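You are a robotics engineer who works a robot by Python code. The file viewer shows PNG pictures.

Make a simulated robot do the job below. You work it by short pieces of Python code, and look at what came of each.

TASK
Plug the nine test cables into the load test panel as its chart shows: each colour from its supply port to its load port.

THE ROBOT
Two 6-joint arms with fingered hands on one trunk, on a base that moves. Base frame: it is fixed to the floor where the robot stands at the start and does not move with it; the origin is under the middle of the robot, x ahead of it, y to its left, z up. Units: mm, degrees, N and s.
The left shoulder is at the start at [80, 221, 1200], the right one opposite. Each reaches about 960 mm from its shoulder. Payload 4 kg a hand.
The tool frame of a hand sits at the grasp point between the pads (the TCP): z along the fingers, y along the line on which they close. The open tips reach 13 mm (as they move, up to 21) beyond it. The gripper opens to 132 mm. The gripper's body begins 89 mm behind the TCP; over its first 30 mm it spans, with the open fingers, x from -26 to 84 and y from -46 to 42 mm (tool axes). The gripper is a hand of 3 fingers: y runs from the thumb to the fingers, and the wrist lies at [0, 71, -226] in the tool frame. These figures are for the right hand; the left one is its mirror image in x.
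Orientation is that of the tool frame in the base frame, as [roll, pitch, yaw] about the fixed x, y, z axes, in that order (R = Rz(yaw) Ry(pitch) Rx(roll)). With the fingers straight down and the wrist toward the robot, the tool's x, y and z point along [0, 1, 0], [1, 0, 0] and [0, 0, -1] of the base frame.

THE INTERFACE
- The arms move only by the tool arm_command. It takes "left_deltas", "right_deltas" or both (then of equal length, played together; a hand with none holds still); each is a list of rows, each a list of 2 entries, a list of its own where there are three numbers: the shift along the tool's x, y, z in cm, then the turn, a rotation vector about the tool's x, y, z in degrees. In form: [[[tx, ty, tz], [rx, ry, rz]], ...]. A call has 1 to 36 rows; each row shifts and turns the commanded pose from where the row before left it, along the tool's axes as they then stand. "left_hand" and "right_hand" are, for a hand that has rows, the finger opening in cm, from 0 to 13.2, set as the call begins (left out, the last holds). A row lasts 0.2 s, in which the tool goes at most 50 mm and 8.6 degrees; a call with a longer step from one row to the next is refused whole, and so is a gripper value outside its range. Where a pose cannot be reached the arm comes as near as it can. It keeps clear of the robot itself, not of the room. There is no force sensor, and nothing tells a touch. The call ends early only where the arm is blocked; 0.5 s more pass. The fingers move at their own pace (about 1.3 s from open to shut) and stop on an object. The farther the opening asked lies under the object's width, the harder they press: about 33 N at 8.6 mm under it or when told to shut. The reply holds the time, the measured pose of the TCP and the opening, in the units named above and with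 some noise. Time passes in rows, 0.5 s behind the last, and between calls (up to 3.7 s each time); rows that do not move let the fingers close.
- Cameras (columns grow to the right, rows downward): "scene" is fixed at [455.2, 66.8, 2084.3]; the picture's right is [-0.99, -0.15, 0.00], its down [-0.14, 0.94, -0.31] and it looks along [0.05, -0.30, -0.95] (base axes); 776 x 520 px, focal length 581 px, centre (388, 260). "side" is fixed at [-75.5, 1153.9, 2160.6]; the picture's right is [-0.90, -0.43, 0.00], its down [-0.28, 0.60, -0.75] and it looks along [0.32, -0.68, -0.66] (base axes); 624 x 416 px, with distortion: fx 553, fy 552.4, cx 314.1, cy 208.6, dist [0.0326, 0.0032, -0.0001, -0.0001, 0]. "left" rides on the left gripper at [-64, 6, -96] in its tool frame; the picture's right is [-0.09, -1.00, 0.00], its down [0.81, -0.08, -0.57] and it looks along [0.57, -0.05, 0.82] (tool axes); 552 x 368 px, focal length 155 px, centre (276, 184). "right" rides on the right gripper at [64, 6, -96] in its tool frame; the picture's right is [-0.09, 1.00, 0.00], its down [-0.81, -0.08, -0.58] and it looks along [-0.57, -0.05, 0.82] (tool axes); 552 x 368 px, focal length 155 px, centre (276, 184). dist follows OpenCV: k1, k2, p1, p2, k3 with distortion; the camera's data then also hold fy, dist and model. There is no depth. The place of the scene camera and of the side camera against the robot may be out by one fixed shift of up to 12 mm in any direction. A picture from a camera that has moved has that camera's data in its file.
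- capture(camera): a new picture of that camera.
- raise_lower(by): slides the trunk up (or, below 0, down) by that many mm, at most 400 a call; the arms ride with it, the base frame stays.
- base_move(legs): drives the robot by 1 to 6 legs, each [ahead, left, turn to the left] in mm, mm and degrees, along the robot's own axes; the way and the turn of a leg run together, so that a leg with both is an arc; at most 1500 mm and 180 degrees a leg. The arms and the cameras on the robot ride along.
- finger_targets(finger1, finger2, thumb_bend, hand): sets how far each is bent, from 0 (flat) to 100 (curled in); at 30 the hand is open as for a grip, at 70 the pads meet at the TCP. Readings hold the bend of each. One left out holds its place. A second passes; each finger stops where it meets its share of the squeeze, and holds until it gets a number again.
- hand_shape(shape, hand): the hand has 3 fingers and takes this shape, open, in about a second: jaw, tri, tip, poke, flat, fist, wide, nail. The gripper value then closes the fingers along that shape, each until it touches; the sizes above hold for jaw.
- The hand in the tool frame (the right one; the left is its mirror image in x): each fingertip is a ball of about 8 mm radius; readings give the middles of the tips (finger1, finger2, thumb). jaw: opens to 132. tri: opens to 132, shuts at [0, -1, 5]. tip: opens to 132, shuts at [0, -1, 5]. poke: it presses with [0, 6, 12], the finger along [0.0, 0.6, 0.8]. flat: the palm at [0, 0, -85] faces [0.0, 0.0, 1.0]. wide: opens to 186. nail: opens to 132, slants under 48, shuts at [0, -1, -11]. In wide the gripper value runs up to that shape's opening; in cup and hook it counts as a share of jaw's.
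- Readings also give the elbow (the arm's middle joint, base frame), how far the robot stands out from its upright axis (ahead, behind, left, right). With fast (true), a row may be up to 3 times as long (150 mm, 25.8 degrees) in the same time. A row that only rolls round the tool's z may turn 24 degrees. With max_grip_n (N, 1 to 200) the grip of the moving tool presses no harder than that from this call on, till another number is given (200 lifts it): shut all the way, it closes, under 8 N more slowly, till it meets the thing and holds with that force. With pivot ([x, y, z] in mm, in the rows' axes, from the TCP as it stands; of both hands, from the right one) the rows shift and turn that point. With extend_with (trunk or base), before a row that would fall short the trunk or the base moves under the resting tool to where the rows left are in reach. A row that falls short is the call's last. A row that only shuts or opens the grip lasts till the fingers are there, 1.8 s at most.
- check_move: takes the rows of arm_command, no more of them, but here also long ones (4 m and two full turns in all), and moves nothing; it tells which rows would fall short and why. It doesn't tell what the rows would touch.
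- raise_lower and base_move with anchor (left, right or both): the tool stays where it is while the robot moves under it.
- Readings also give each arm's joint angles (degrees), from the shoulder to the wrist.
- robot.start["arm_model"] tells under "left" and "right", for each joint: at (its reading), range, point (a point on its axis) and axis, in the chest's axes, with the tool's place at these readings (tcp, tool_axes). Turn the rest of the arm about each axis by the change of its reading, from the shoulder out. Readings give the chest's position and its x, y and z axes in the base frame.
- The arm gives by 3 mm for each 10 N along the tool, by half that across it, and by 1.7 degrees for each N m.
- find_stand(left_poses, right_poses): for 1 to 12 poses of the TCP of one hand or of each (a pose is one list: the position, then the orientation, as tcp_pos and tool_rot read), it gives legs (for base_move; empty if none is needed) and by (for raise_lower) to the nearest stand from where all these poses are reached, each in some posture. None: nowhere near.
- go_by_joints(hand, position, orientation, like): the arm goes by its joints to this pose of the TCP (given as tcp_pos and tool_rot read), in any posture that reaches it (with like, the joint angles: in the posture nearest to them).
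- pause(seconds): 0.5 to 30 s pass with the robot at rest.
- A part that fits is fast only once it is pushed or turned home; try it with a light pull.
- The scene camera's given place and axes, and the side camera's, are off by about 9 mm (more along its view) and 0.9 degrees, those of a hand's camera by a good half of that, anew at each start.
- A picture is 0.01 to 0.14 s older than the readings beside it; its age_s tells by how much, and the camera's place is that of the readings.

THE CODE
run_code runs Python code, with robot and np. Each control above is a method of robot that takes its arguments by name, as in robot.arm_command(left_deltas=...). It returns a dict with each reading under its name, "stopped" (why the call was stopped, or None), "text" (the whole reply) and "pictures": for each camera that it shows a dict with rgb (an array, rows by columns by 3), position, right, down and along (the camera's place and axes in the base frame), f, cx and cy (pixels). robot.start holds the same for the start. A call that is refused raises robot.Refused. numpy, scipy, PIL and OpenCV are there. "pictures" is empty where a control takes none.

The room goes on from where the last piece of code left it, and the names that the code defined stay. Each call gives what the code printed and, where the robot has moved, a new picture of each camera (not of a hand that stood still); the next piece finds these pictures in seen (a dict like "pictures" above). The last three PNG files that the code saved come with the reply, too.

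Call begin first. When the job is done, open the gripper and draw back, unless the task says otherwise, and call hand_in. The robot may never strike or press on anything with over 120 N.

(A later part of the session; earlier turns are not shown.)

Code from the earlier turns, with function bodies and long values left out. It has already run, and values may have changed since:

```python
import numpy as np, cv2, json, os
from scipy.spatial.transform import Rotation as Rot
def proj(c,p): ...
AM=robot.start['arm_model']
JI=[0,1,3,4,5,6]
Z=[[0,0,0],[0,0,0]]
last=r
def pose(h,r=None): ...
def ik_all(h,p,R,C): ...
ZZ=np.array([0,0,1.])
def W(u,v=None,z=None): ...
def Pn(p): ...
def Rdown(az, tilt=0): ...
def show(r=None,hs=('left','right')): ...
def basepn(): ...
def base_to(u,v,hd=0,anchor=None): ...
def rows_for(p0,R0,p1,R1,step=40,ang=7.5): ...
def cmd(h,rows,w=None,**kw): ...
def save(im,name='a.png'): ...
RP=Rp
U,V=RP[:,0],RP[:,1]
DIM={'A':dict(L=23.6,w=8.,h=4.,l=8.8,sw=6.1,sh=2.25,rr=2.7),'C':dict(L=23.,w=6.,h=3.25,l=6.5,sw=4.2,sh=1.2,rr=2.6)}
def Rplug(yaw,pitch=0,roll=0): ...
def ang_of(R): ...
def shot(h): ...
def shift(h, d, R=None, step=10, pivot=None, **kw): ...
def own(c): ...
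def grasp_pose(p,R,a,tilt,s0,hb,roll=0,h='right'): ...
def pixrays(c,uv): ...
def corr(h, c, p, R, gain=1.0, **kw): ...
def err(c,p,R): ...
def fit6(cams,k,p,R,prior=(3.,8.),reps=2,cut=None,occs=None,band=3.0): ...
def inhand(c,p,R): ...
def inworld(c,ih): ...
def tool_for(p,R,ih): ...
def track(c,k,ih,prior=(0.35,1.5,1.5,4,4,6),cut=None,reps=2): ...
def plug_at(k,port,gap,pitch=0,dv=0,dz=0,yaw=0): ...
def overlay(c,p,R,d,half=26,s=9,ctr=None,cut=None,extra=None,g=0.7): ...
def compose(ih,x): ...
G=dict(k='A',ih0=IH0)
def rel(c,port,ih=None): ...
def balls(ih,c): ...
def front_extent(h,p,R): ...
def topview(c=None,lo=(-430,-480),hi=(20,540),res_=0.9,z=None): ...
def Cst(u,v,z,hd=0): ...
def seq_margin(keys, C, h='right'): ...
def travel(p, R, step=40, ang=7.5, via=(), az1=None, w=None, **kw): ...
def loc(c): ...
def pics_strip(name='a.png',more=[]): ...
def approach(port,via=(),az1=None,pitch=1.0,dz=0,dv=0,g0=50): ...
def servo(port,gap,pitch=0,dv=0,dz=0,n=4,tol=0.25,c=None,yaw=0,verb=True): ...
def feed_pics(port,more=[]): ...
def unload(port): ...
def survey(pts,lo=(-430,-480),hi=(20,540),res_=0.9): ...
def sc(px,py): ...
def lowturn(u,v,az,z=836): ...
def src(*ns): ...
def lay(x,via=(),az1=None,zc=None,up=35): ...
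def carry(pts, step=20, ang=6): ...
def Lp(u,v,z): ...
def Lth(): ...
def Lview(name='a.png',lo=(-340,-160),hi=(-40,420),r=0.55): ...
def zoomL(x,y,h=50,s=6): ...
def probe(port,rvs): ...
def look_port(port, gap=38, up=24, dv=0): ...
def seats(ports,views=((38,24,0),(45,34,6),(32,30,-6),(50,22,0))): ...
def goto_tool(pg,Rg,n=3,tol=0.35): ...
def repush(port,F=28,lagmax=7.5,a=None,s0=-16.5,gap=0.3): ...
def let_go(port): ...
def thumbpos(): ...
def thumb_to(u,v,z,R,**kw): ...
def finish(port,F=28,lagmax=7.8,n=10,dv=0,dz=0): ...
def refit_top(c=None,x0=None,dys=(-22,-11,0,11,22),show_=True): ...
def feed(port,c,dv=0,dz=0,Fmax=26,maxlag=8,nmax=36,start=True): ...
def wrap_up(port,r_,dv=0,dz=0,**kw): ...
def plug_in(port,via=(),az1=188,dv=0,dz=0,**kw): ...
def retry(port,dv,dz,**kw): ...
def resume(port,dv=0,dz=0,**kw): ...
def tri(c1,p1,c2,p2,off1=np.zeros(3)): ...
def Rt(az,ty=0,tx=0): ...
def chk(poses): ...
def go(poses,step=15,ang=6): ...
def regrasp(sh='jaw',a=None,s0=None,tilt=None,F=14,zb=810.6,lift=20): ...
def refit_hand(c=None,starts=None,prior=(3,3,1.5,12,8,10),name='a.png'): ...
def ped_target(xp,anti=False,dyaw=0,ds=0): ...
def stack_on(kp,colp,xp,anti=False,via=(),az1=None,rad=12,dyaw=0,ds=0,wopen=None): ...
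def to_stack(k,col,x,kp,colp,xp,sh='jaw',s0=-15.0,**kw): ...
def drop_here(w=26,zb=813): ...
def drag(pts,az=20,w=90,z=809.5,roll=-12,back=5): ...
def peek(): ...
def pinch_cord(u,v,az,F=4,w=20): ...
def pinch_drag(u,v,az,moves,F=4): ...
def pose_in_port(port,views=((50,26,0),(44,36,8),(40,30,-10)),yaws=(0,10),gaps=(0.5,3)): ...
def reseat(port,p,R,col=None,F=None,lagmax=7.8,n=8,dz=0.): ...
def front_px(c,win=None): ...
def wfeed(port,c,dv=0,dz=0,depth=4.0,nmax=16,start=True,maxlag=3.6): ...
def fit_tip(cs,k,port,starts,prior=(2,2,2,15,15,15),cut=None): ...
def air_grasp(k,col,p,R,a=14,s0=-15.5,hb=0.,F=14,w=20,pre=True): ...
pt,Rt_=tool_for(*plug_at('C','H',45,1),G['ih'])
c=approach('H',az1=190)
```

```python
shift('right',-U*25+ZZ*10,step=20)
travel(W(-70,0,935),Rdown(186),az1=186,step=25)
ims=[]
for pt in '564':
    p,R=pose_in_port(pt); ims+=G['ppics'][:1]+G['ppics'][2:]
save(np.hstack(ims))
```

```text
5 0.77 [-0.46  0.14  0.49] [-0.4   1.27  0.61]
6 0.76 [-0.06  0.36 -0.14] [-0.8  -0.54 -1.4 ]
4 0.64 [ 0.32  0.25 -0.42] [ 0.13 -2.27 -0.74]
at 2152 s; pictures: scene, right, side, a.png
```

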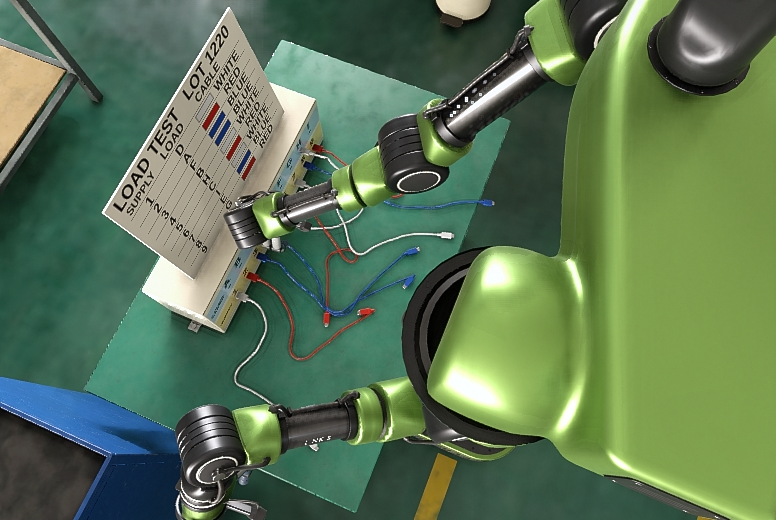

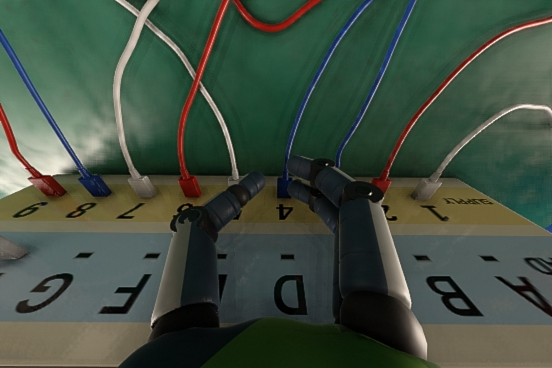

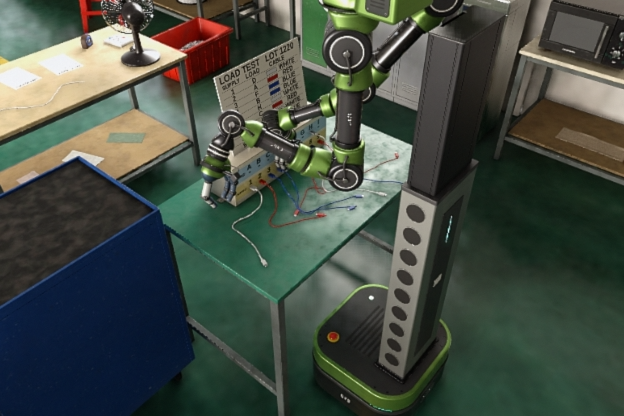

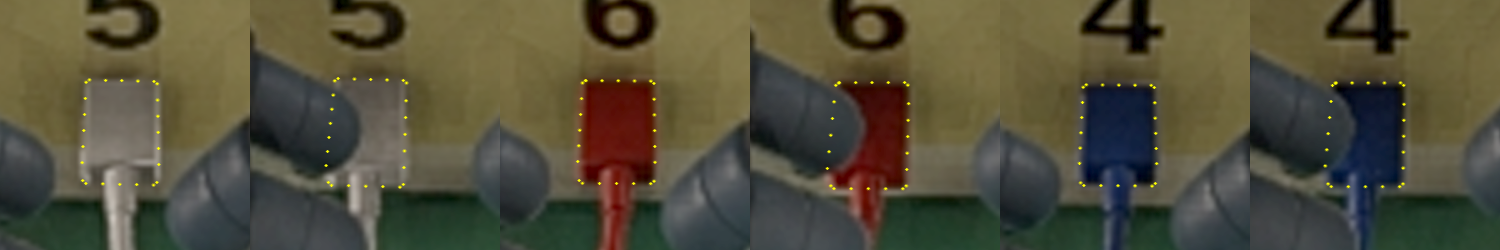

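```python
keys=[(-440,-250,850,39),(-440,-250,795,39),(-400,-240,830,60),(-340,-220,834,110),(-270,-150,860,160),(-150,-60,950,188),(-30,0,920,190)]
for u in (-560,-620,-680,-740,-800):
    print(u,[round(seq_margin(keys,Cst(u,v,1586,0))) for v in (-150,-80,0,60,120,188)])
for u in (-560,-620,-680,-740,-800):
    print(u,[round(seq_margin(keys[:5],Cst(u,v,1586,0))) for v in (-150,-80,0,60,120,188)])
```

```text
-560 [-99, -99, 7, 7, 5, 5]
-620 [-99, -99, -99, 5, 3, 2]
-680 [-99, -99, -99, -99, -99, 2]
-740 [-99, -99, -99, -99, -99, -99]
-800 [-99, -99, -99, -99, -99, -99]
-560 [2, 3, 7, 7, 5, 5]
-620 [3, 3, 6, 5, 3, 2]
-680 [6, 5, 5, 4, 2, 2]
-740 [9, 7, 6, 5, 3, 3]
-800 [-99, -99, 9, 6, 5, 6]
at 2152 s; pictures: none, as the robot has not moved
```

```python
shift('right',-U*30+ZZ*20,step=20)
travel(W(-405,-240,845),Rdown(39),via=[(W(-200,0,930),186),(W(-260,-150,870),165),(W(-300,-220,836),130),(W(-350,-240,836),60)],az1=39,step=30)
c=shot('right'); show(hs=('right',)); save(topview(c,lo=(-520,-380),hi=(-300,-120),res_=0.35),'a.png')
```

```text
t 2160.5 stopped None base [242.4, -205.9, -14.7] chest [245.7, -209.6, 1585.6]
  right panel [-402.35 -238.09  846.1 ] rot [180.0, 0.1, 25.6] w 18.4 q [45.8, -25.3, 0.0, 94.1, 2.4, -108.7, 3.7]
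at 2160 s; pictures: scene, right, side, a.png
```

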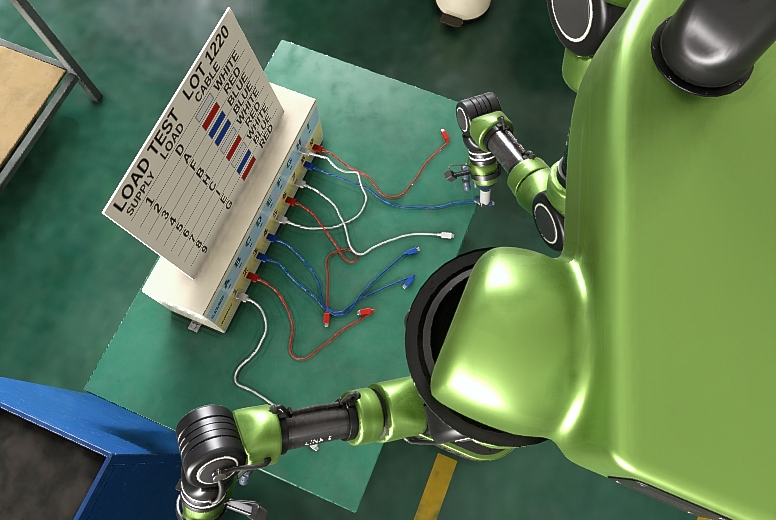

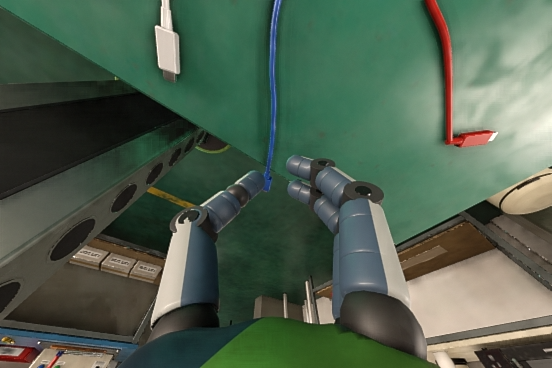

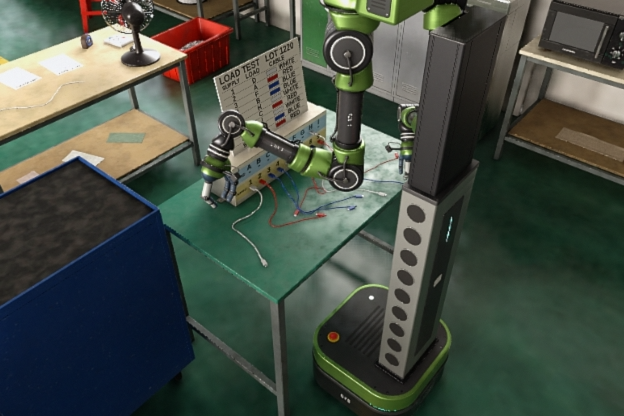

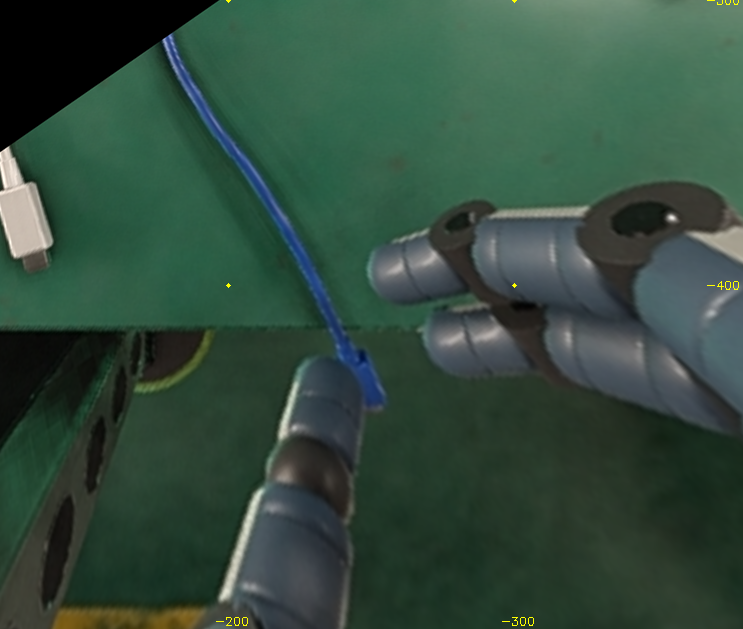

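```python
cmd('right',[Z],w=60); cs=[]
for u,v,z,az,ty in ((-440,-255,822,39,0),(-460,-265,822,39,15),(-450,-275,822,5,10),(-450,-240,822,70,10)):
    go([(W(u,v,z),Rt(az,ty))],step=25); cs.append(shot('right'))
ctrs=[proj(q,W(-432,-250,799)) for q in cs]
save(np.hstack([overlay(q,W(0,0,0),np.eye(3),None,half=30,s=5,ctr=ct,g=0.6) for q,ct in zip(cs,ctrs)]),'a.png')
```

```text
at 2168 s; pictures: scene, right, side, a.png
```

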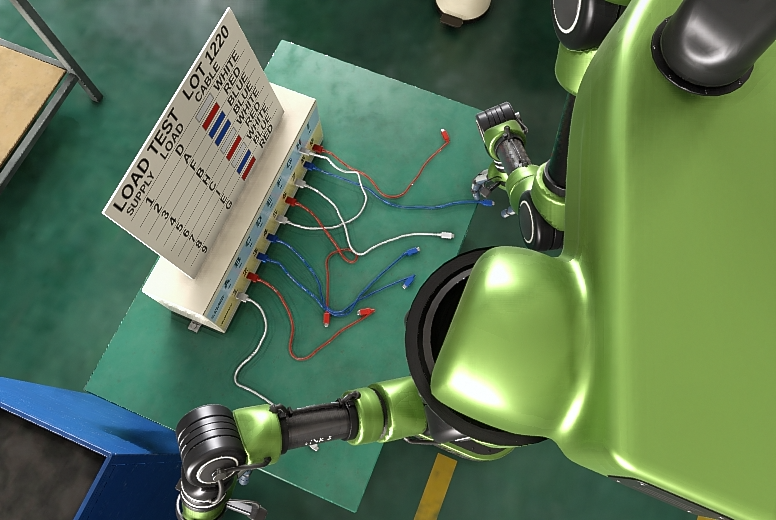

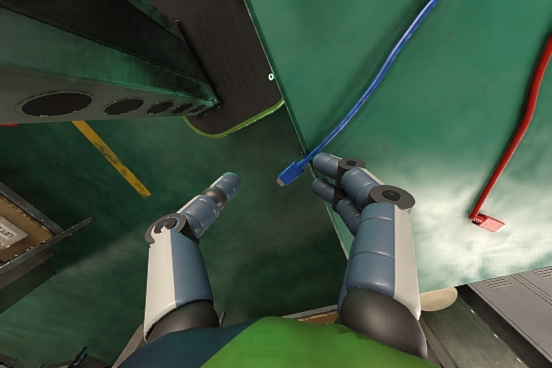

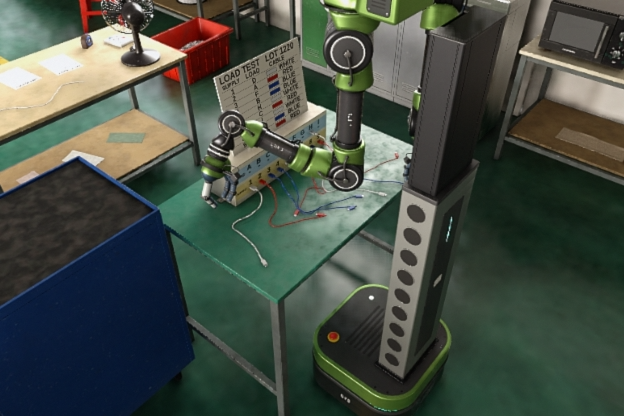

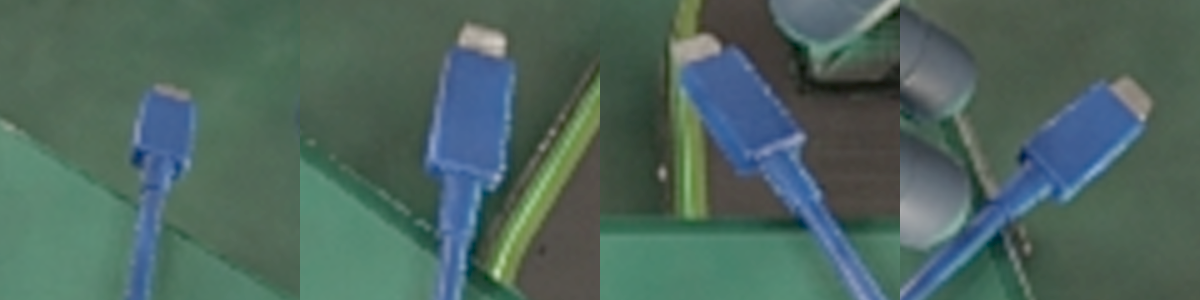

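```python
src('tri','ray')
def unov(ct,xy,half=30,s=5):
    # pixel in a flipped overlay tile -> camera pixel
    x0,y0=int(ct[0])-half,int(ct[1])-half; X,Y=2*half*s-1-xy[0],2*half*s-1-xy[1]
    return np.array([(X+.5)/s+x0-.5,(Y+.5)/s+y0-.5])
def tri_px(cs,uvs):
    A=np.zeros((3,3));b=np.zeros(3)
    for q,uv in zip(cs,uvs):
        d=pixrays(q,np.array([uv],float))[0]; d/=np.linalg.norm(d); M=np.eye(3)-np.outer(d,d); A+=M; b+=M@q['position']
    return np.linalg.solve(A,b)
tipp=tri_px(cs,[unov(ct,xy) for ct,xy in zip(ctrs,[(173,88),(185,30),(93,42),(240,88)])])
rear=tri_px(cs,[unov(ct,xy) for ct,xy in zip(ctrs,[(160,165),(165,180),(180,160),(145,175)])])
d=(tipp-rear)@RP; print(Pn(tipp),Pn(rear),np.linalg.norm(d)); yw=np.degrees(np.arctan2(d[1],d[0])); pt=np.degrees(np.arctan2(d[2],np.hypot(*d[:2]))); print(yw,pt)
best=[]
for rl in(-25,0,25):
    R=Rplug(yw,pt,rl); p=tipp-R@[6.5,0,0]; p,R,x,e=fit6(cs,'C',p,R,prior=(3,20),occs=[own(q) for q in cs],reps=3); best.append((e,p,R)); print(round(e,2),Pn(p),ang_of(R))
e,p,R=min(best,key=lambda t:t[0]); save(np.hstack([overlay(q,p,R,DIM['C'],half=24,s=6) for q in cs]),'a.png')
```

```text
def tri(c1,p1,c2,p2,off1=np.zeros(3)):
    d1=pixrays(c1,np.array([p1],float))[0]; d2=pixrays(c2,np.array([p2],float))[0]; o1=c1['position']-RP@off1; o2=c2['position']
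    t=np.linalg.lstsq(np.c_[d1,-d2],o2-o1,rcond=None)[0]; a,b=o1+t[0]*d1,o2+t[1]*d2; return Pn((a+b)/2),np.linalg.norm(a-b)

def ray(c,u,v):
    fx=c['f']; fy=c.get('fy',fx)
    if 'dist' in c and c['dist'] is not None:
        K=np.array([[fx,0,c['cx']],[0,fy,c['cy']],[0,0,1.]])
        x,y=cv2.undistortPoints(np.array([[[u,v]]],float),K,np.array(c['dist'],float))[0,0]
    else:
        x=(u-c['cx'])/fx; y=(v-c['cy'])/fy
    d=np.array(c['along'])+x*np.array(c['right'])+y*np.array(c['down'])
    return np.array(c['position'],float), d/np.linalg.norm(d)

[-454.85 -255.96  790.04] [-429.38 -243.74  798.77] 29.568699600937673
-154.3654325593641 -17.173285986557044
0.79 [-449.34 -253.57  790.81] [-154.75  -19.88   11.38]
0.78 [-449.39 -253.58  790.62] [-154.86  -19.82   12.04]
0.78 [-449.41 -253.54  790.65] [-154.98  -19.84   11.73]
at 2168 s; pictures: a.png
```

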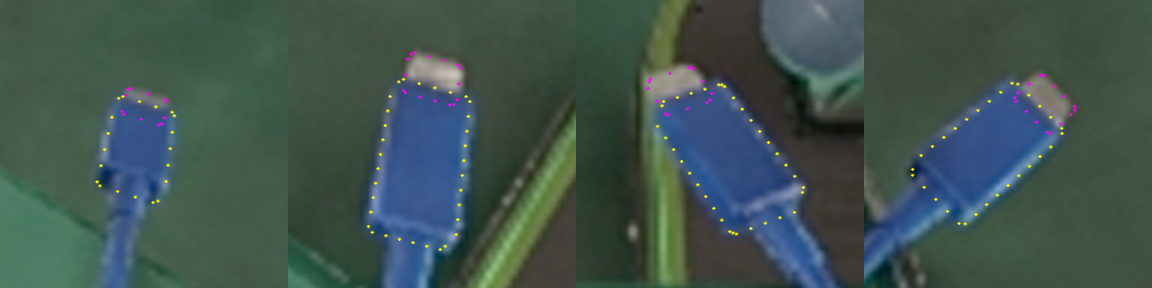

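```python
def avgshot(n=3):
    cs_=[shot('right') for i in range(n)]; c=cs_[-1]; d=np.mean([q['tp'] for q in cs_],0)-c['tp']
    return dict(c,tp=c['tp']+d,position=c['position']+d,spread=np.std([q['tp'] for q in cs_],0))
def goto_avg(pg,Rg,n=3,tol=0.4):
    c=avgshot()
    for i in range(n):
        e_=err(c,pg,Rg)
        if np.abs(e_[:3]).max()<tol and np.abs(e_[3:]).max()<0.8: break
        corr('right',c,pg,Rg,1 if np.abs(e_[:3]).max()>2 else 0.8); c=avgshot()
    return c
pb,Rb=p,R
pg,Rg=grasp_pose(pb,Rb,14,3,-15,1.0,0); print(Pn(pg),[Pn(pg+Rg@t) for t in ((12,18,5),(-12,18,5),(0,-18,4))])
print(chk([(pg+Rb@[0,0,25],Rg),(pg,Rg)]))
go([(pg+Rb@[0,0,25],Rg)],step=20); cmd('right',[Z],w=22); c=goto_avg(pg+Rb@[0,0,14],Rg,2); print(err(c,pg+Rb@[0,0,14],Rg),c['spread'])
p2,R2,x,e=fit6([c],'C',pb,Rb,prior=(1.5,3),occs=[own(c)]); print(x,e)
save(np.hstack([overlay(c,pb,Rb,DIM['C'],half=30,s=6),overlay(c,p2,R2,DIM['C'],half=30,s=6)]),'a.png')
```

```text
[-434.65 -242.66  801.98] [array([-413.87, -250.  ,  804.73]), array([-432.13, -264.52,  799.07]), array([-443.21, -228.63,  793.63])]
{'joint': 15, 'table': -4, 'panel': 368, 'arm': 142}
[-0.11  0.93  0.01  0.13 -0.05 -0.39] [0. 0. 0.]
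[-0.33 -0.42 -0.19 -2.13  0.37 -0.28] 0.7292280454692011
at 2173 s; pictures: scene, right, side, a.png
```

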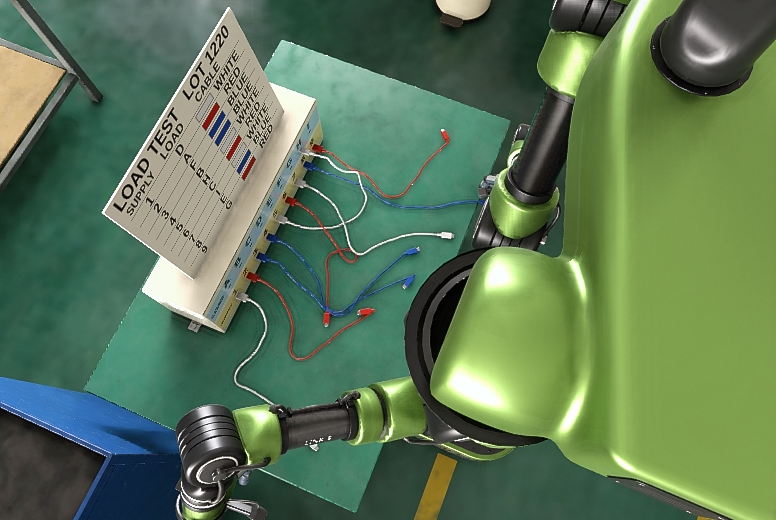

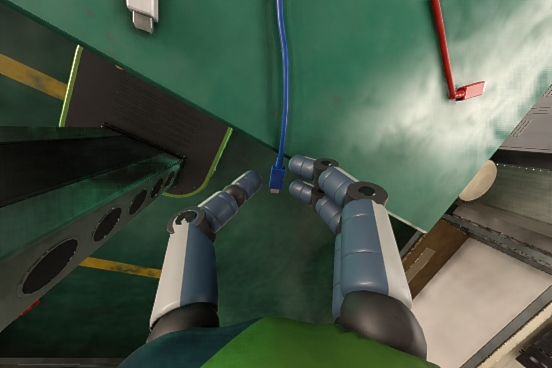

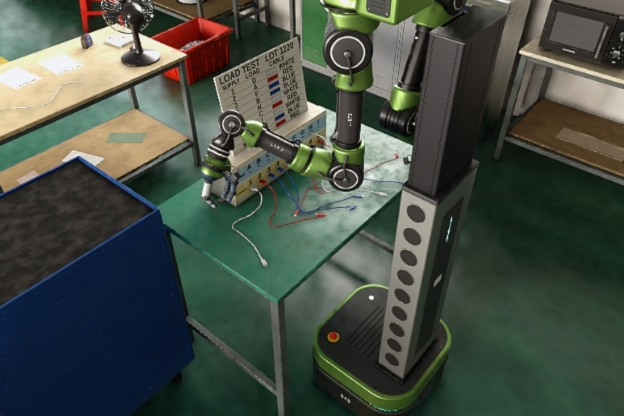

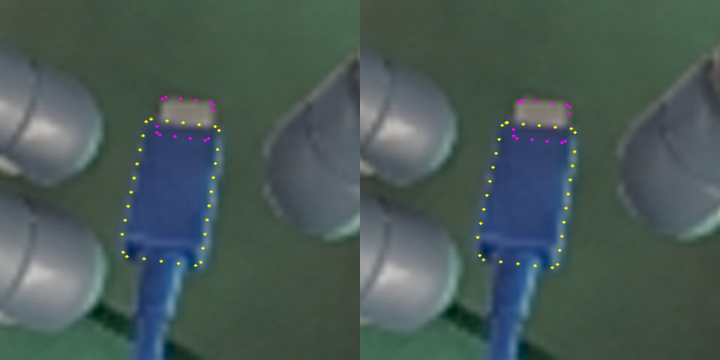

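```python
pb=(pb+p2)/2
for tilt,s0,hb,roll in ((3,-15,1,0),(0,-14,1,3),(-3,-14,1,3),(-6,-14,0.7,3),(-3,-12,1,4),(-8,-15,1,2)):
    pg,Rg=grasp_pose(pb,Rb,14,tilt,s0,hb,roll); T=[Pn(pg+Rg@t) for t in ((12,17,5.2),(12,11,5),(-12,13,5),(0,-12,4))]
    dd=[np.hypot(min(t[0]+414.5,0),t[2]-800)-8 for t in T[:2]]; ih=(Rg.T@(pb-pg),Rg.T@Rb)
    print(tilt,s0,hb,roll,np.round(dd,1),[(Rb.T@(W(t)-pb)).round(1) for t in T[1:]],front_extent('right',*tool_for(*plug_at('C','E',-6.5,1),ih))[:3])
```

```text
3 -15 1 0 [-3.8 -3.8] [array([-34.8,   5.2,  -0.5]), array([-12. ,  12.9,   0.7]), array([-17.7, -14.3,   1.4])] [ 0.32 -8.9  -5.38]
0 -14 1 3 [-2.4 -2.2] [array([-33.8,   5.2,   0.8]), array([-11. ,  12.9,   1.2]), array([-16.6, -14.3,   0.8])] [ 4.14 -6.97 -3.57]
-3 -14 1 3 [-1.4 -1.3] [array([-33.8,   5.1,   1.8]), array([-11.1,  12.9,   1. ]), array([-16.6, -14.3,   0.9])] [ 6.88 -6.   -2.76]
-6 -14 0.7 3 [-0.6 -0.6] [array([-33.8,   5.1,   2.5]), array([-11.1,  12.9,   0.6]), array([-16.6, -14.3,   0.7])] [ 9.61 -5.02 -1.96]
-3 -12 1 4 [-1.1 -0.2] [array([-31.8,   5.1,   1.9]), array([-9.1, 12.9,  1.2]), array([-14.6, -14.3,   0.6])] [ 8.9  -4.01 -0.77]
-8 -15 1 2 [0.4 0. ] [array([-34.7,   5.1,   3.4]), array([-12.1,  12.9,   0.5]), array([-17.5, -14.3,   1.4])] [10.38 -5.36 -2.43]
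at 2173 s; pictures: none, as the robot has not moved
```

```python
pg,Rg=grasp_pose(pb,Rb,14,-3,-14.5,0.6,3)
cmd('right',[Z],w=18); c=shot('right'); corr('right',c,pg+Rb@[0,0,6],Rg); c=shot('right'); e1=err(c,pg+Rb@[0,0,6],Rg)
shift('right',Rb@[0,0,-6]-0.5*RP@e1[:3],step=4); c=shot('right'); print(e1,err(c,pg,Rg))
p2,R2,x,e=fit6([c],'C',pb,Rb,prior=(1,1,1,3,3,3),occs=[own(c)]); print('moved',x,e)
ih0=inhand(c,p2,R2); cmd('right',[Z,Z],w=0,max_grip_n=6); cmd('right',[Z,Z],max_grip_n=14); c2=shot('right')
shift('right',ZZ*22+U*12,step=8); c3=shot('right')
G.clear(); G.update(k='C',col='b',ih0=ih0,front=False); ih,xx,e=track(c3,'C',ih0,prior=(0.7,2,1.5,5,4,8)); G['ih']=G['fit']=ih; G['pics']=[c,c2,c3]
print('w',last['right_grip_width'],'fit',xx,round(e,2),'balls',balls(ih,c3).ravel()); pics_strip()
```

```text
[ 1.12 -0.74  0.36 -0.42  0.41  0.28] [-0.48 -0.44  2.28 -0.71 -0.01  0.33]
moved [-0.03  0.23 -0.16  0.93  0.25  0.7 ] 0.7608558243958901
w 8.5 fit [ 0.64  0.14  1.15 -3.41 -0.41 -2.45] 0.89 balls [-35.94   5.52   4.64 -13.55  12.78   1.63 -17.16 -11.19   1.99]
at 2180 s; pictures: scene, right, side, a.png
```

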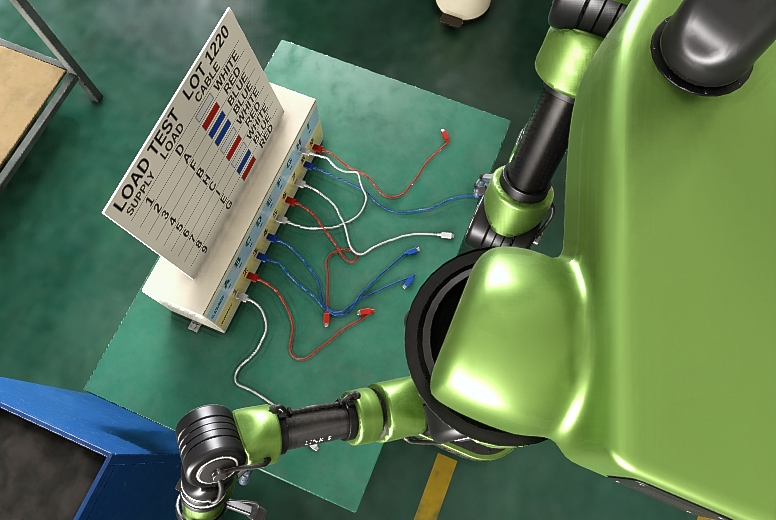

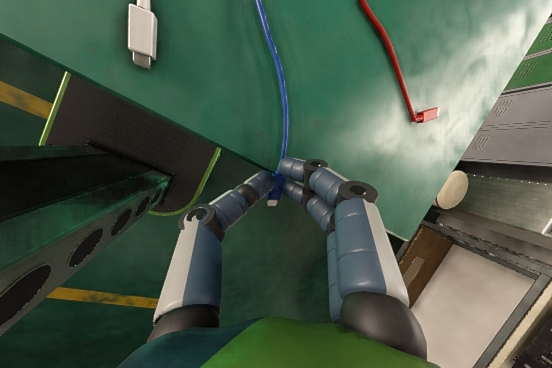

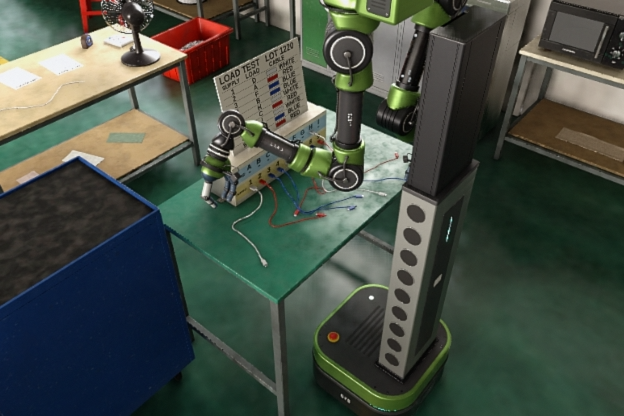

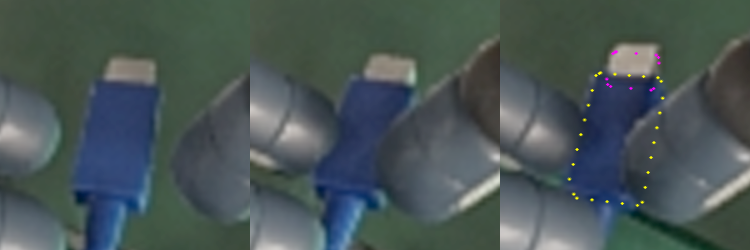

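```python
def refit_hand2(c=None,base=None,pitches=(0,-12,-24),yaws=(0,-8),rolls=(-10,0,10),prior=(2,2,1.5,10,10,8),name='a.png'):
    c=c or shot('right'); k=G['k']; best=[]; base=base or G['ih0']
    for pt in pitches:
        for yw in yaws:
            for rl in rolls:
                ih2,x,e=track(c,k,compose(base,np.array([0,0,0,rl,pt,yw],float)),prior=prior,reps=3); best.append((e,ih2))
    best.sort(key=lambda t:t[0])
    for e,ih in best[:4]: print(round(e,2),base[1].T@(ih[0]-base[0]),np.degrees(Rot.from_matrix(base[1].T@ih[1]).as_rotvec()))
    ih=best[0][1]; ctr=proj(c,inworld(c,ih)[0]+inworld(c,ih)[1]@[-10,0,0]); save(np.hstack([overlay(c,*inworld(c,ih),d,half=28,s=8,ctr=ctr) for d in(None,DIM[k])]),name); print('balls',balls(ih,c).ravel(),'world',ang_of(inworld(c,ih)[1])); return ih
ih=refit_hand2(); print(last['right_fingertips'])
```

```text
0.81 [-0.33 -0.57  3.25] [-16.18 -14.43  -7.54]
0.81 [-0.3  -0.64  3.27] [-11.75 -16.    -7.11]
0.81 [-0.38 -0.25  3.37] [-21.36 -15.08  -9.69]
0.82 [-0.38 -0.65  3.24] [-12.68 -13.52  -6.89]
balls [-33.54   1.06  11.94 -13.16  11.42   5.55 -14.95 -12.39   1.32] world [-163.05   -5.93   -6.  ]
[[12.3, 11.2, 3.5], [-11.3, 11.5, 6.0], [-1.0, -10.3, 3.4]]
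at 2180 s; pictures: a.png
```

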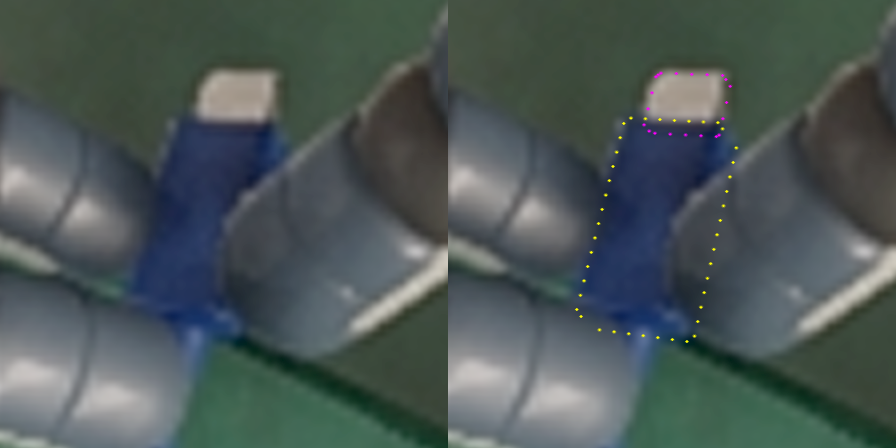

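```python
G['ih']=ih
pt,Rt_=tool_for(W(-455,-192,793),Rplug(188,-16,2),ih); print(Pn(pt),[Pn(pt+Rt_@t) for t in np.array(last['right_fingertips'])], chk([(pt+ZZ*20+U*10,Rt_),(pt,Rt_)]))
```

```text
[-441.27 -183.86  805.43] [array([-426.61, -187.62,  813.17]), array([-442.89, -200.59,  801.76]), array([-443.1 , -176.74,  797.39])] {'joint': -54, 'table': 7, 'panel': 281, 'arm': 138}
at 2180 s; pictures: none, as the robot has not moved
```

```python
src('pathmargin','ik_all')
def pose_margin(poses,C,n=4):
    rg=np.array(AM['right']['range']); worst=99; q=None
    for i,(p,R) in enumerate(poses):
        p0,R0=poses[i-1] if i else (p,R); rv=Rot.from_matrix(R0.T@R).as_rotvec()
        for s in (np.arange(1,n+1)/n if i else [1]):
            o=[t[1] for t in ik_all('right',p0+(p-p0)*s,R0@Rot.from_rotvec(rv*s).as_matrix(),C) if t[1][5]<0 and abs(t[1][0])<107]
            if not o: return -99
            qq=o[0] if q is None else q+(o[0]-q+180)%360-180; q=qq; m=np.minimum(q-rg[:,0],rg[:,1]-q); m[3]-=12; worst=min(worst,m[JI].min())
    return round(float(worst))
gp=grasp_pose(W(-455,-192,793),Rplug(188,-18,8),14,3,-15.5,0,0)
seq=[pose('right'),(pt+ZZ*20+U*10,Rt_),(pt,Rt_),gp]
for u in(-560,-620,-680,-740): print(u,[pose_margin(seq,Cst(u,v,1586)) for v in(0,60,120,188)])
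```

```text
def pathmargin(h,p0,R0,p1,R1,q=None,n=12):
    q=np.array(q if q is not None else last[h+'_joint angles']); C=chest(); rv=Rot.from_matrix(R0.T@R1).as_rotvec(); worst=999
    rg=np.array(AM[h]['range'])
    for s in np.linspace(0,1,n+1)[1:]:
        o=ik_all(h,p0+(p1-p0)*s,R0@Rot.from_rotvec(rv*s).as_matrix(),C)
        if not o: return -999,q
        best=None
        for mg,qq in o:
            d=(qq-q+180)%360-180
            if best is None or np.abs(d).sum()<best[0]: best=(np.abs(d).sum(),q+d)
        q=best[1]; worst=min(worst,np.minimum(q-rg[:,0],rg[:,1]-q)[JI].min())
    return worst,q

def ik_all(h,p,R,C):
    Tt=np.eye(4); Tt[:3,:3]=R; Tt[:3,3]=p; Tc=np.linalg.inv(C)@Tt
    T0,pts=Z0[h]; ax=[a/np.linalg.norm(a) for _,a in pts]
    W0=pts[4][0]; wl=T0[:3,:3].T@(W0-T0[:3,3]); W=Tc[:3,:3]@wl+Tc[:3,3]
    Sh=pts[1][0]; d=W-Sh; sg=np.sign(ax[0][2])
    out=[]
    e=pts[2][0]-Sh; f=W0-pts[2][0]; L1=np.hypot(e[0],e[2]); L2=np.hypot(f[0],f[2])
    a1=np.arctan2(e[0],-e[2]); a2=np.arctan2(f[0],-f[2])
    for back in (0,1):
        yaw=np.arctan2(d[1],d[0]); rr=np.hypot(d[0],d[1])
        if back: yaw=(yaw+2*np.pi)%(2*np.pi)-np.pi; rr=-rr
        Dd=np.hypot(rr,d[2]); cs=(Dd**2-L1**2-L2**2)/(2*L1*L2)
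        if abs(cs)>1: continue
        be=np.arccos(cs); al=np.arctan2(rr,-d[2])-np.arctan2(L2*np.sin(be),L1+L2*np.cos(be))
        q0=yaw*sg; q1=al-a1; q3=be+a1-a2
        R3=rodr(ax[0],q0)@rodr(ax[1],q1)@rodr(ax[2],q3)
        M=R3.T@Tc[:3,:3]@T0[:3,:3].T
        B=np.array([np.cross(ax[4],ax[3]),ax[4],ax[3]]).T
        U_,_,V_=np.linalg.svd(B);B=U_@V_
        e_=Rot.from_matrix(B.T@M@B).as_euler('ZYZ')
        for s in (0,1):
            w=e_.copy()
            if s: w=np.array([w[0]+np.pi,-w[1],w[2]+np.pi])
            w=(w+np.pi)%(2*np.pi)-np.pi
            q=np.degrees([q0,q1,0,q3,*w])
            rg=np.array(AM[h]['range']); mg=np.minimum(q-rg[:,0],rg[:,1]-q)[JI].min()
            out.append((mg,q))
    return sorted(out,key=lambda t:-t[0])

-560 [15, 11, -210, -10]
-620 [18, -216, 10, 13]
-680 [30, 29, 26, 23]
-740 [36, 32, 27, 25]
at 2180 s; pictures: none, as the robot has not moved
```

```python
shift('right',U*15+ZZ*5)
print([pose_margin([pose('right')],Cst(u,60,1586)) for u in(-560,-590,-620,-650,-680)])
base_to(-680,60,0,anchor='right'); show(hs=('right',))
c=shot('right'); ih,x,e=track(c,'C',G['ih'],prior=(1,1,1,6,6,6)); print(x,e); G['ih']=ih
pt,Rt_=tool_for(W(-455,-192,793),Rplug(188,-16,2),ih)
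go([(pt+ZZ*22+U*25,Rt_),(pt+ZZ*8+U*4,Rt_)],step=10); c=shot('right'); save(topview(c,lo=(-520,-330),hi=(-300,-70),res_=0.35),'a.png')
```

```text
[22, 27, 28, 29, 30]
t 2182.6 stopped None base [193.0, -196.3, -14.7] chest [197.2, -196.9, 1586.2]
  right panel [-406.27 -242.44  827.  ] rot [160.1, -18.2, 25.5] w 8.5 q [62.5, -29.7, 0.0, 92.4, 12.1, -87.0, -19.5]
[-0.04  0.08  0.17 -2.14 -0.46 -0.43] 0.852127538926574
Traceback (most recent call last):
  File "code237", line 6, in <module>
    go([(pt+ZZ*22+U*25,Rt_),(pt+ZZ*8+U*4,Rt_)],step=10); c=shot('right'); save(topview(c,lo=(-520,-330),hi=(-300,-70),res_=0.35),'a.png')
    ~~^^^^^^^^^^^^^^^^^^^^^^^^^^^^^^^^^^^^^^^^^^^^^^^^^
  File "code161", line 3, in go
    if o['joint']<1 or o['table']<0 or o['panel']<2 or o['arm']<10: raise RuntimeError(str(o))
                                                                    ^^^^^^^^^^^^^^^^^^^^^^^^^^
RuntimeError: {'joint': -30, 'table': 2, 'panel': 359, 'arm': 96}
at 2183 s; pictures: scene, right, left, side
```

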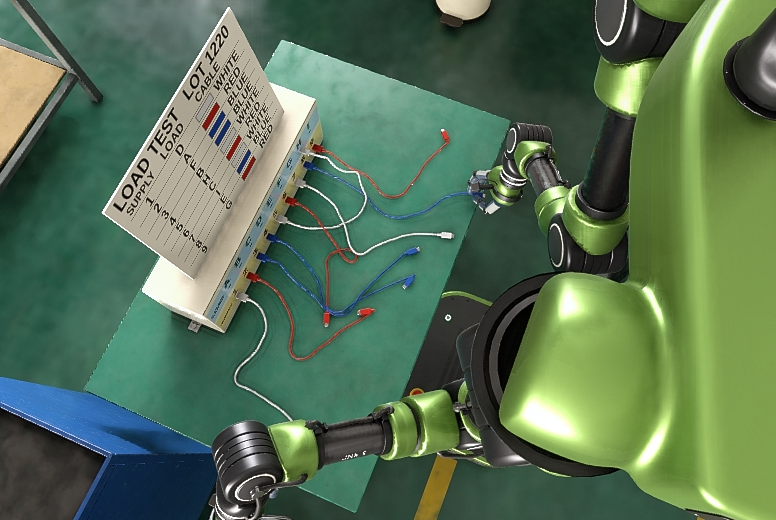

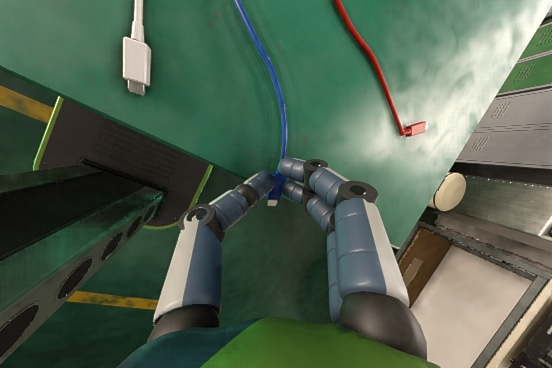

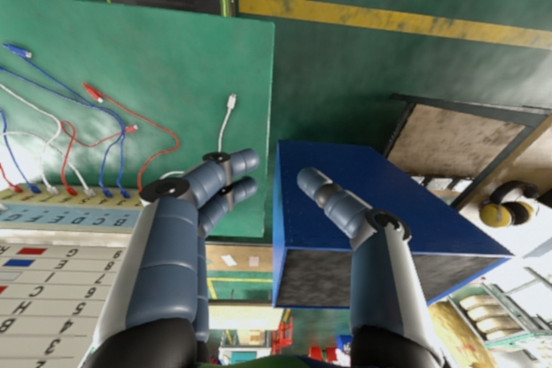

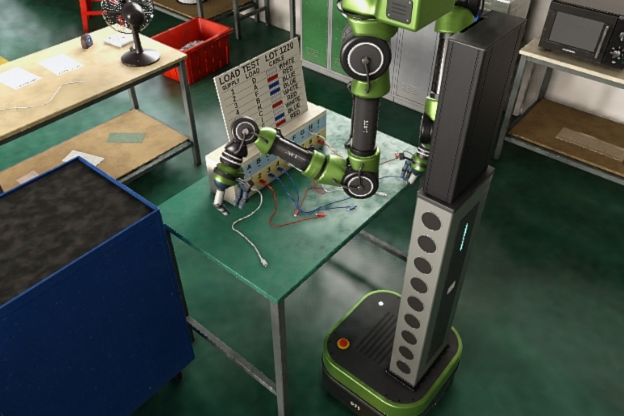

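```python
print(basepn()); print(last['text'][:600])
r=base_to(-690,60,0,anchor='right'); print(r['text'][:400]); print(basepn()); show(hs=('right',))
```

```text
(array([-613.85,   57.57]), np.float64(0.10926365495948964))
time: 2182.6
left_tcp_pos: [637.9, 171.4, 1115.3]
left_tool_rot: [-179.8, 0.4, -16.0]
left_grip_width: 29.5
left_shape: jaw
left_bend: [61.0, 61.0, 61.0]
left_fingertips: [[-11.5, 22.0, 5.0], [12.1, 23.9, 4.5], [-0.6, -23.3, 3.3]]
left_joint angles: [35.2, -7.3, 0.0, 126.3, -31.7, -92.3, -135.2]
left_elbow: [320.3, -8.6, 1207.5]
right_tcp_pos: [317.0, -539.4, 827.0]
right_tool_rot: [160.1, -18.2, 25.5]
right_grip_width: 8.5
right_shape: jaw
right_bend: [69.0, 67.0, 68.0]
right_fingertips: [[12.3, 11.2, 3.5], [-11.3, 11.5, 6.0], [-1.0, -10.3, 3.4]]
right_joint angles: [62.5, -29.7, 0.0, 92.4, 1
time: 2183.8
left_tcp_pos: [630.8, 173.1, 1117.2]
left_tool_rot: [-179.8, 0.4, -15.9]
left_grip_width: 29.5
left_shape: jaw
left_bend: [61.0, 61.0, 61.0]
left_fingertips: [[-11.5, 22.0, 5.0], [12.1, 23.9, 4.5], [-0.6, -23.3, 3.3]]
left_joint angles: [35.2, -7.3, 0.0, 126.3, -31.7, -92.3, -135.2]
left_elbow: [312.0, -5.4, 1210.8]
right_tcp_pos: [316.7, -540.5, 826.0]
right_tool_rot: [160.1, -18.2, 
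(array([-623.34,   60.23]), np.float64(0.2092636549594893))
t 2183.8 stopped None base [184.5, -191.3, -14.6] chest [189.3, -194.9, 1586.5]
  right panel [-406.28 -243.58  826.  ] rot [160.1, -18.2, 25.5] w 8.5 q [59.4, -29.0, 0.0, 92.1, 13.4, -86.6, -16.8]
at 2184 s; pictures: scene, left, side
```

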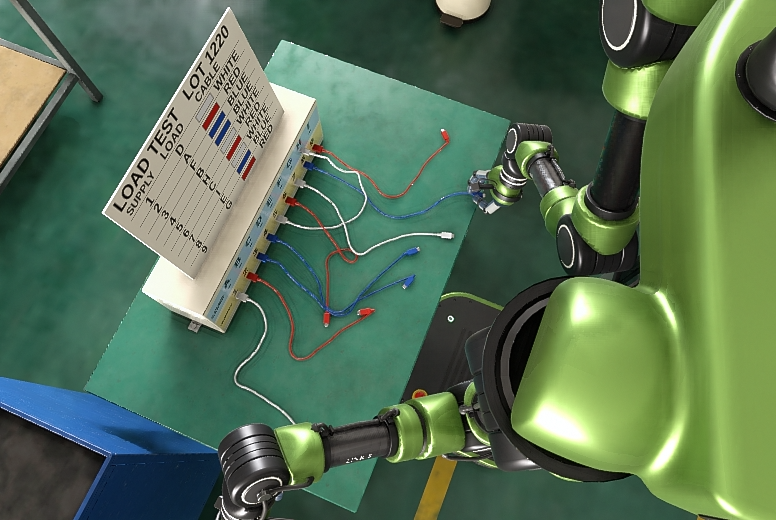

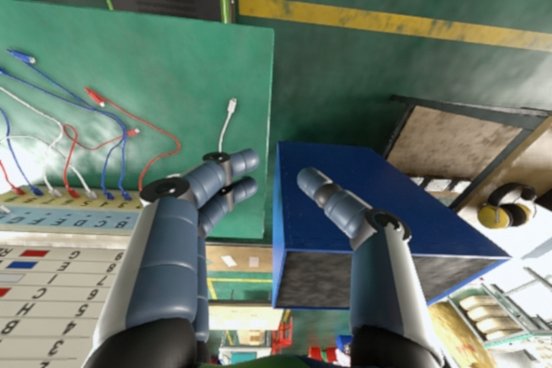

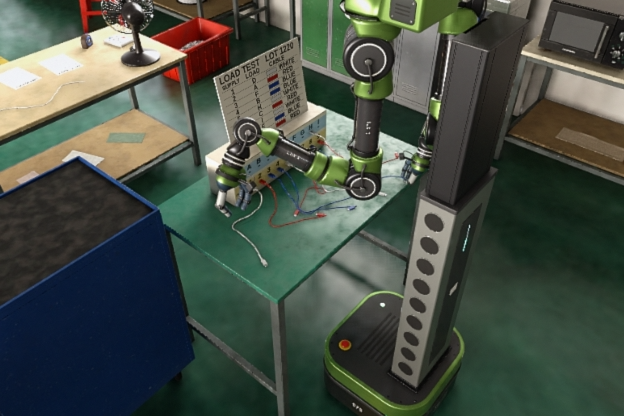

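```python
print(r['text'][600:])
```

```text
3.4, -86.6, -16.8]
right_elbow: [164.4, -285.5, 1239.0]
trunk travel left (down, up): [-839.0, 1.0]
robot x, y, heading: [184.5, -191.3, -14.6]
stands out: [389.0, 290.0, 536.0, 404.0]
chest position: [189.3, -194.9, 1586.5]
chest axes: [[0.9658, -0.2593, -0.0018], [0.2593, 0.9658, -0.0005], [0.0018, 0.0, 1.0]]
cut short: leg 1
at 2184 s; pictures: none, as the robot has not moved
```

```python
for i in range(8):
    b,_=basepn()
    if b[0]<-682: break
    r=base_to(b[0]-14,b[1],0,anchor='right'); print(basepn()[0],Pn(pose('right')[0]),'cut' in r['text'][-40:])
c=shot('right'); ih,x,e=track(c,'C',G['ih'],prior=(1,1,1,6,6,6)); print(x,e,last['right_grip_width']); G['ih']=ih
pt,Rt_=tool_for(W(-455,-192,793),Rplug(188,-16,2),ih); print(chk([(pt+ZZ*22+U*25,Rt_),(pt+ZZ*8+U*4,Rt_)]))
```

```text
[-623.73   57.02] [-406.59 -243.56  826.1 ] True
[-623.73   57.02] [-406.47 -243.63  826.1 ] True
[-623.71   56.93] [-406.44 -243.73  826.1 ] True
[-623.71   56.93] [-406.47 -243.63  826.1 ] True
[-623.71   56.93] [-406.47 -243.63  826.1 ] True
[-623.71   56.93] [-406.47 -243.63  826.1 ] True
[-623.71   56.93] [-406.47 -243.63  826.1 ] True
[-623.71   56.93] [-406.47 -243.63  826.1 ] True
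[0. 0. 0. 0. 0. 0.] 0.9010900214567301 8.5
{'joint': -1, 'table': 2, 'panel': 379, 'arm': 101}
at 2188 s; pictures: scene, side
```

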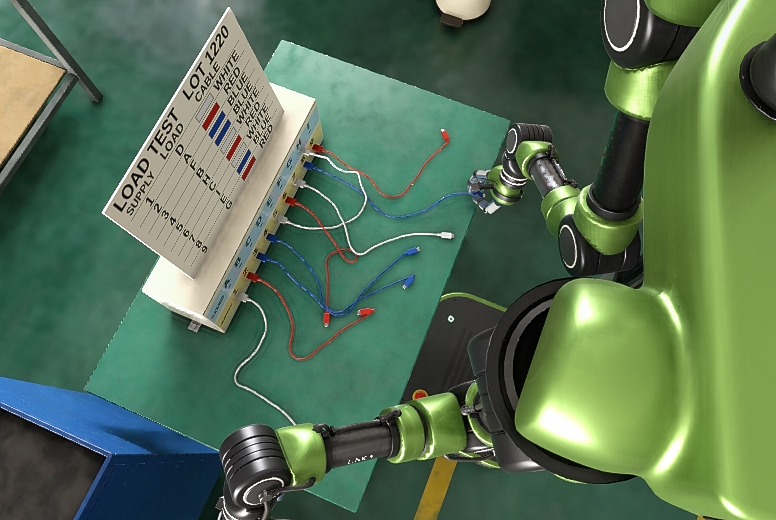

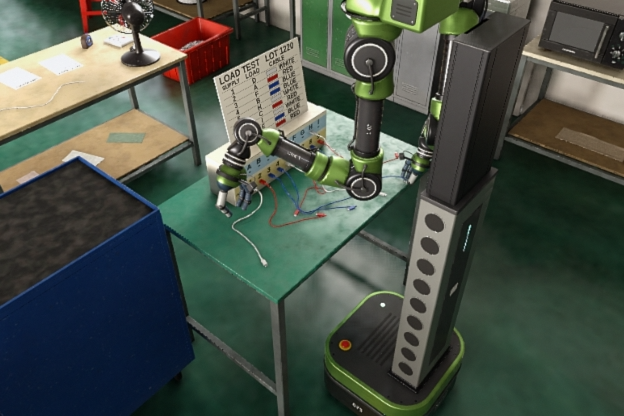

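```python
def rchk(poses):
    p0,R0=pose('right'); rows=[]
    for p,R in poses: rows+=rows_for(p0,R0,p,R,40,8); p0,R0=p,R
    r=robot.check_move(right_deltas=rows[:36]); return r['text'][:400]
for v,yw,pt_ in((-215,195,-12),(-225,197,-12),(-215,195,-5),(-205,192,-5)):
    pt,Rt_=tool_for(W(-458,v,795),Rplug(yw,pt_,2),ih); ps=[(pt+ZZ*22+U*25,Rt_),(pt+ZZ*8+U*4,Rt_),(pt,Rt_)]; print(v,chk(ps),rchk(ps),[Pn(pt+Rt_@t).round(0) for t in np.array(last['right_fingertips'])])
```

```text
-215 {'joint': 19, 'table': 6, 'panel': 378, 'arm': 114} right hand would fall short: row 1, 2 (row 1: the arm would meet the robot's body; short by 21.0 mm and 6.0 degrees; another posture of the arm reaches the last pose; with extend_with the robot looks for a place from which the rows are in reach)
right fingertips at the last pose, as now bent (base frame): [[303.0, -498.0, 814.0], [284.0, -510.0, 804.0], [288.0, -485.0, 799.0]] [array([-429., -206.,  813.]), array([-444., -222.,  803.]), array([-448., -198.,  798.])]
-225 {'joint': 19, 'table': 6, 'panel': 378, 'arm': 119} right hand would fall short: row 1, 2 (row 1: the arm would meet the robot's body; short by 16.0 mm and 6.0 degrees; another posture of the arm reaches the last pose; with extend_with the robot looks for a place from which the rows are in reach)
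right fingertips at the last pose, as now bent (base frame): [[300.0, -506.0, 814.0], [282.0, -519.0, 804.0], [285.0, -494.0, 799.0]] [array([-430., -215.,  813.]), array([-444., -231.,  803.]), array([-448., -208.,  798.])]
-215 {'joint': 27, 'table': 3, 'panel': 377, 'arm': 172} right hand would fall short: row 1, 2 (row 1: the arm would meet the robot's body; short by 21.0 mm and 5.0 degrees; no clear posture reaches the last pose from here; it does with the base 100.0 mm ahead and 0.0 to the left; it does with the tool turned by [12.0, -4.0, 8.0] degrees about the base axes; with extend_with the robot looks for a place from which the rows are in reach)
right fingertips  [array([-427., -206.,  809.]), array([-444., -221.,  802.]), array([-448., -198.,  796.])]
-205 {'joint': 26, 'table': 3, 'panel': 377, 'arm': 188} right hand would fall short: row 1, 2 (row 1: the arm would meet the robot's body; short by 25.0 mm and 6.0 degrees; no clear posture reaches the last pose from here; it does with the base 100.0 mm ahead and 0.0 to the left; it does with the tool turned by [12.0, -5.0, 8.0] degrees about the base axes; with extend_with the robot looks for a place from which the rows are in reach)
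right fingertips  [array([-427., -197.,  809.]), array([-444., -212.,  802.]), array([-447., -189.,  796.])]
at 2188 s; pictures: scene, side
```

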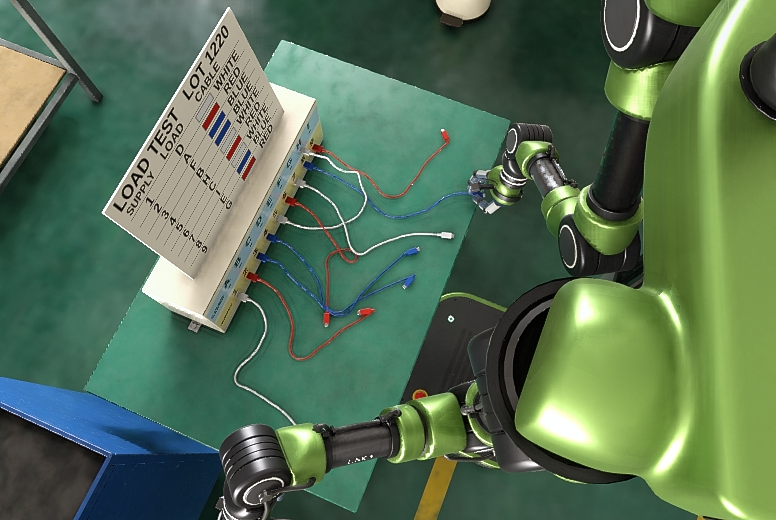

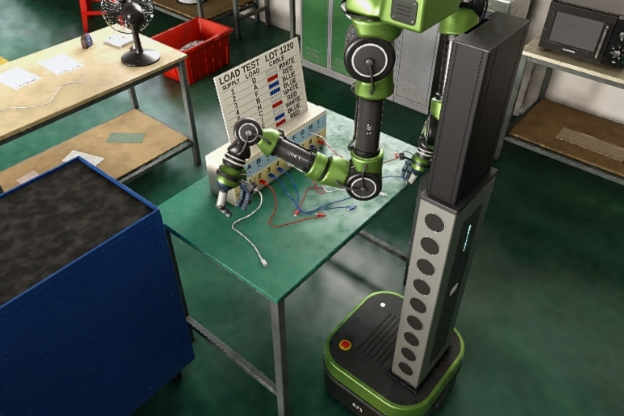

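```python
r=base_to(-590,125,0,anchor='right'); print(basepn(),'cut' in r['text'][-40:]); show(hs=('right',))
for v,yw,pt_ in((-215,195,-14),(-205,192,-14)):
    pt,Rt_=tool_for(W(-458,v,794),Rplug(yw,pt_,2),ih); ps=[(pt+ZZ*22+U*25,Rt_),(pt+ZZ*8+U*4,Rt_),(pt,Rt_),grasp_pose(W(-458,v,790),Rplug(yw,-25,10),14,3,-15.5,0,0)]; print(v,chk(ps),rchk(ps)[:200])
```

```text
(array([-587.18,  123.37]), np.float64(-0.4907363450405118)) False
t 2190.2 stopped None base [235.6, -139.5, -15.3] chest [236.7, -137.8, 1587.2]
  right panel [-408.64 -244.41  825.4 ] rot [160.1, -18.2, 25.6] w 8.5 q [78.4, -22.0, 0.0, 88.1, 5.2, -92.4, -33.3]
-215 {'joint': -2, 'table': -2, 'panel': 380, 'arm': 151} right hand would fall short: row 4 (row 4: joint 1 at its end (1 is at the shoulder); short by 10.0 mm and 0.0 degrees; another posture of the arm reaches the last pose; with extend_with the robot loo
-205 {'joint': -4, 'table': -2, 'panel': 381, 'arm': 142} right hand would fall short: row 3, 4 (row 3: joint 1 at its end (1 is at the shoulder); short by 7.0 mm and 0.0 degrees; another posture of the arm reaches the last pose; with extend_with the robot l
at 2190 s; pictures: scene, left, side
```

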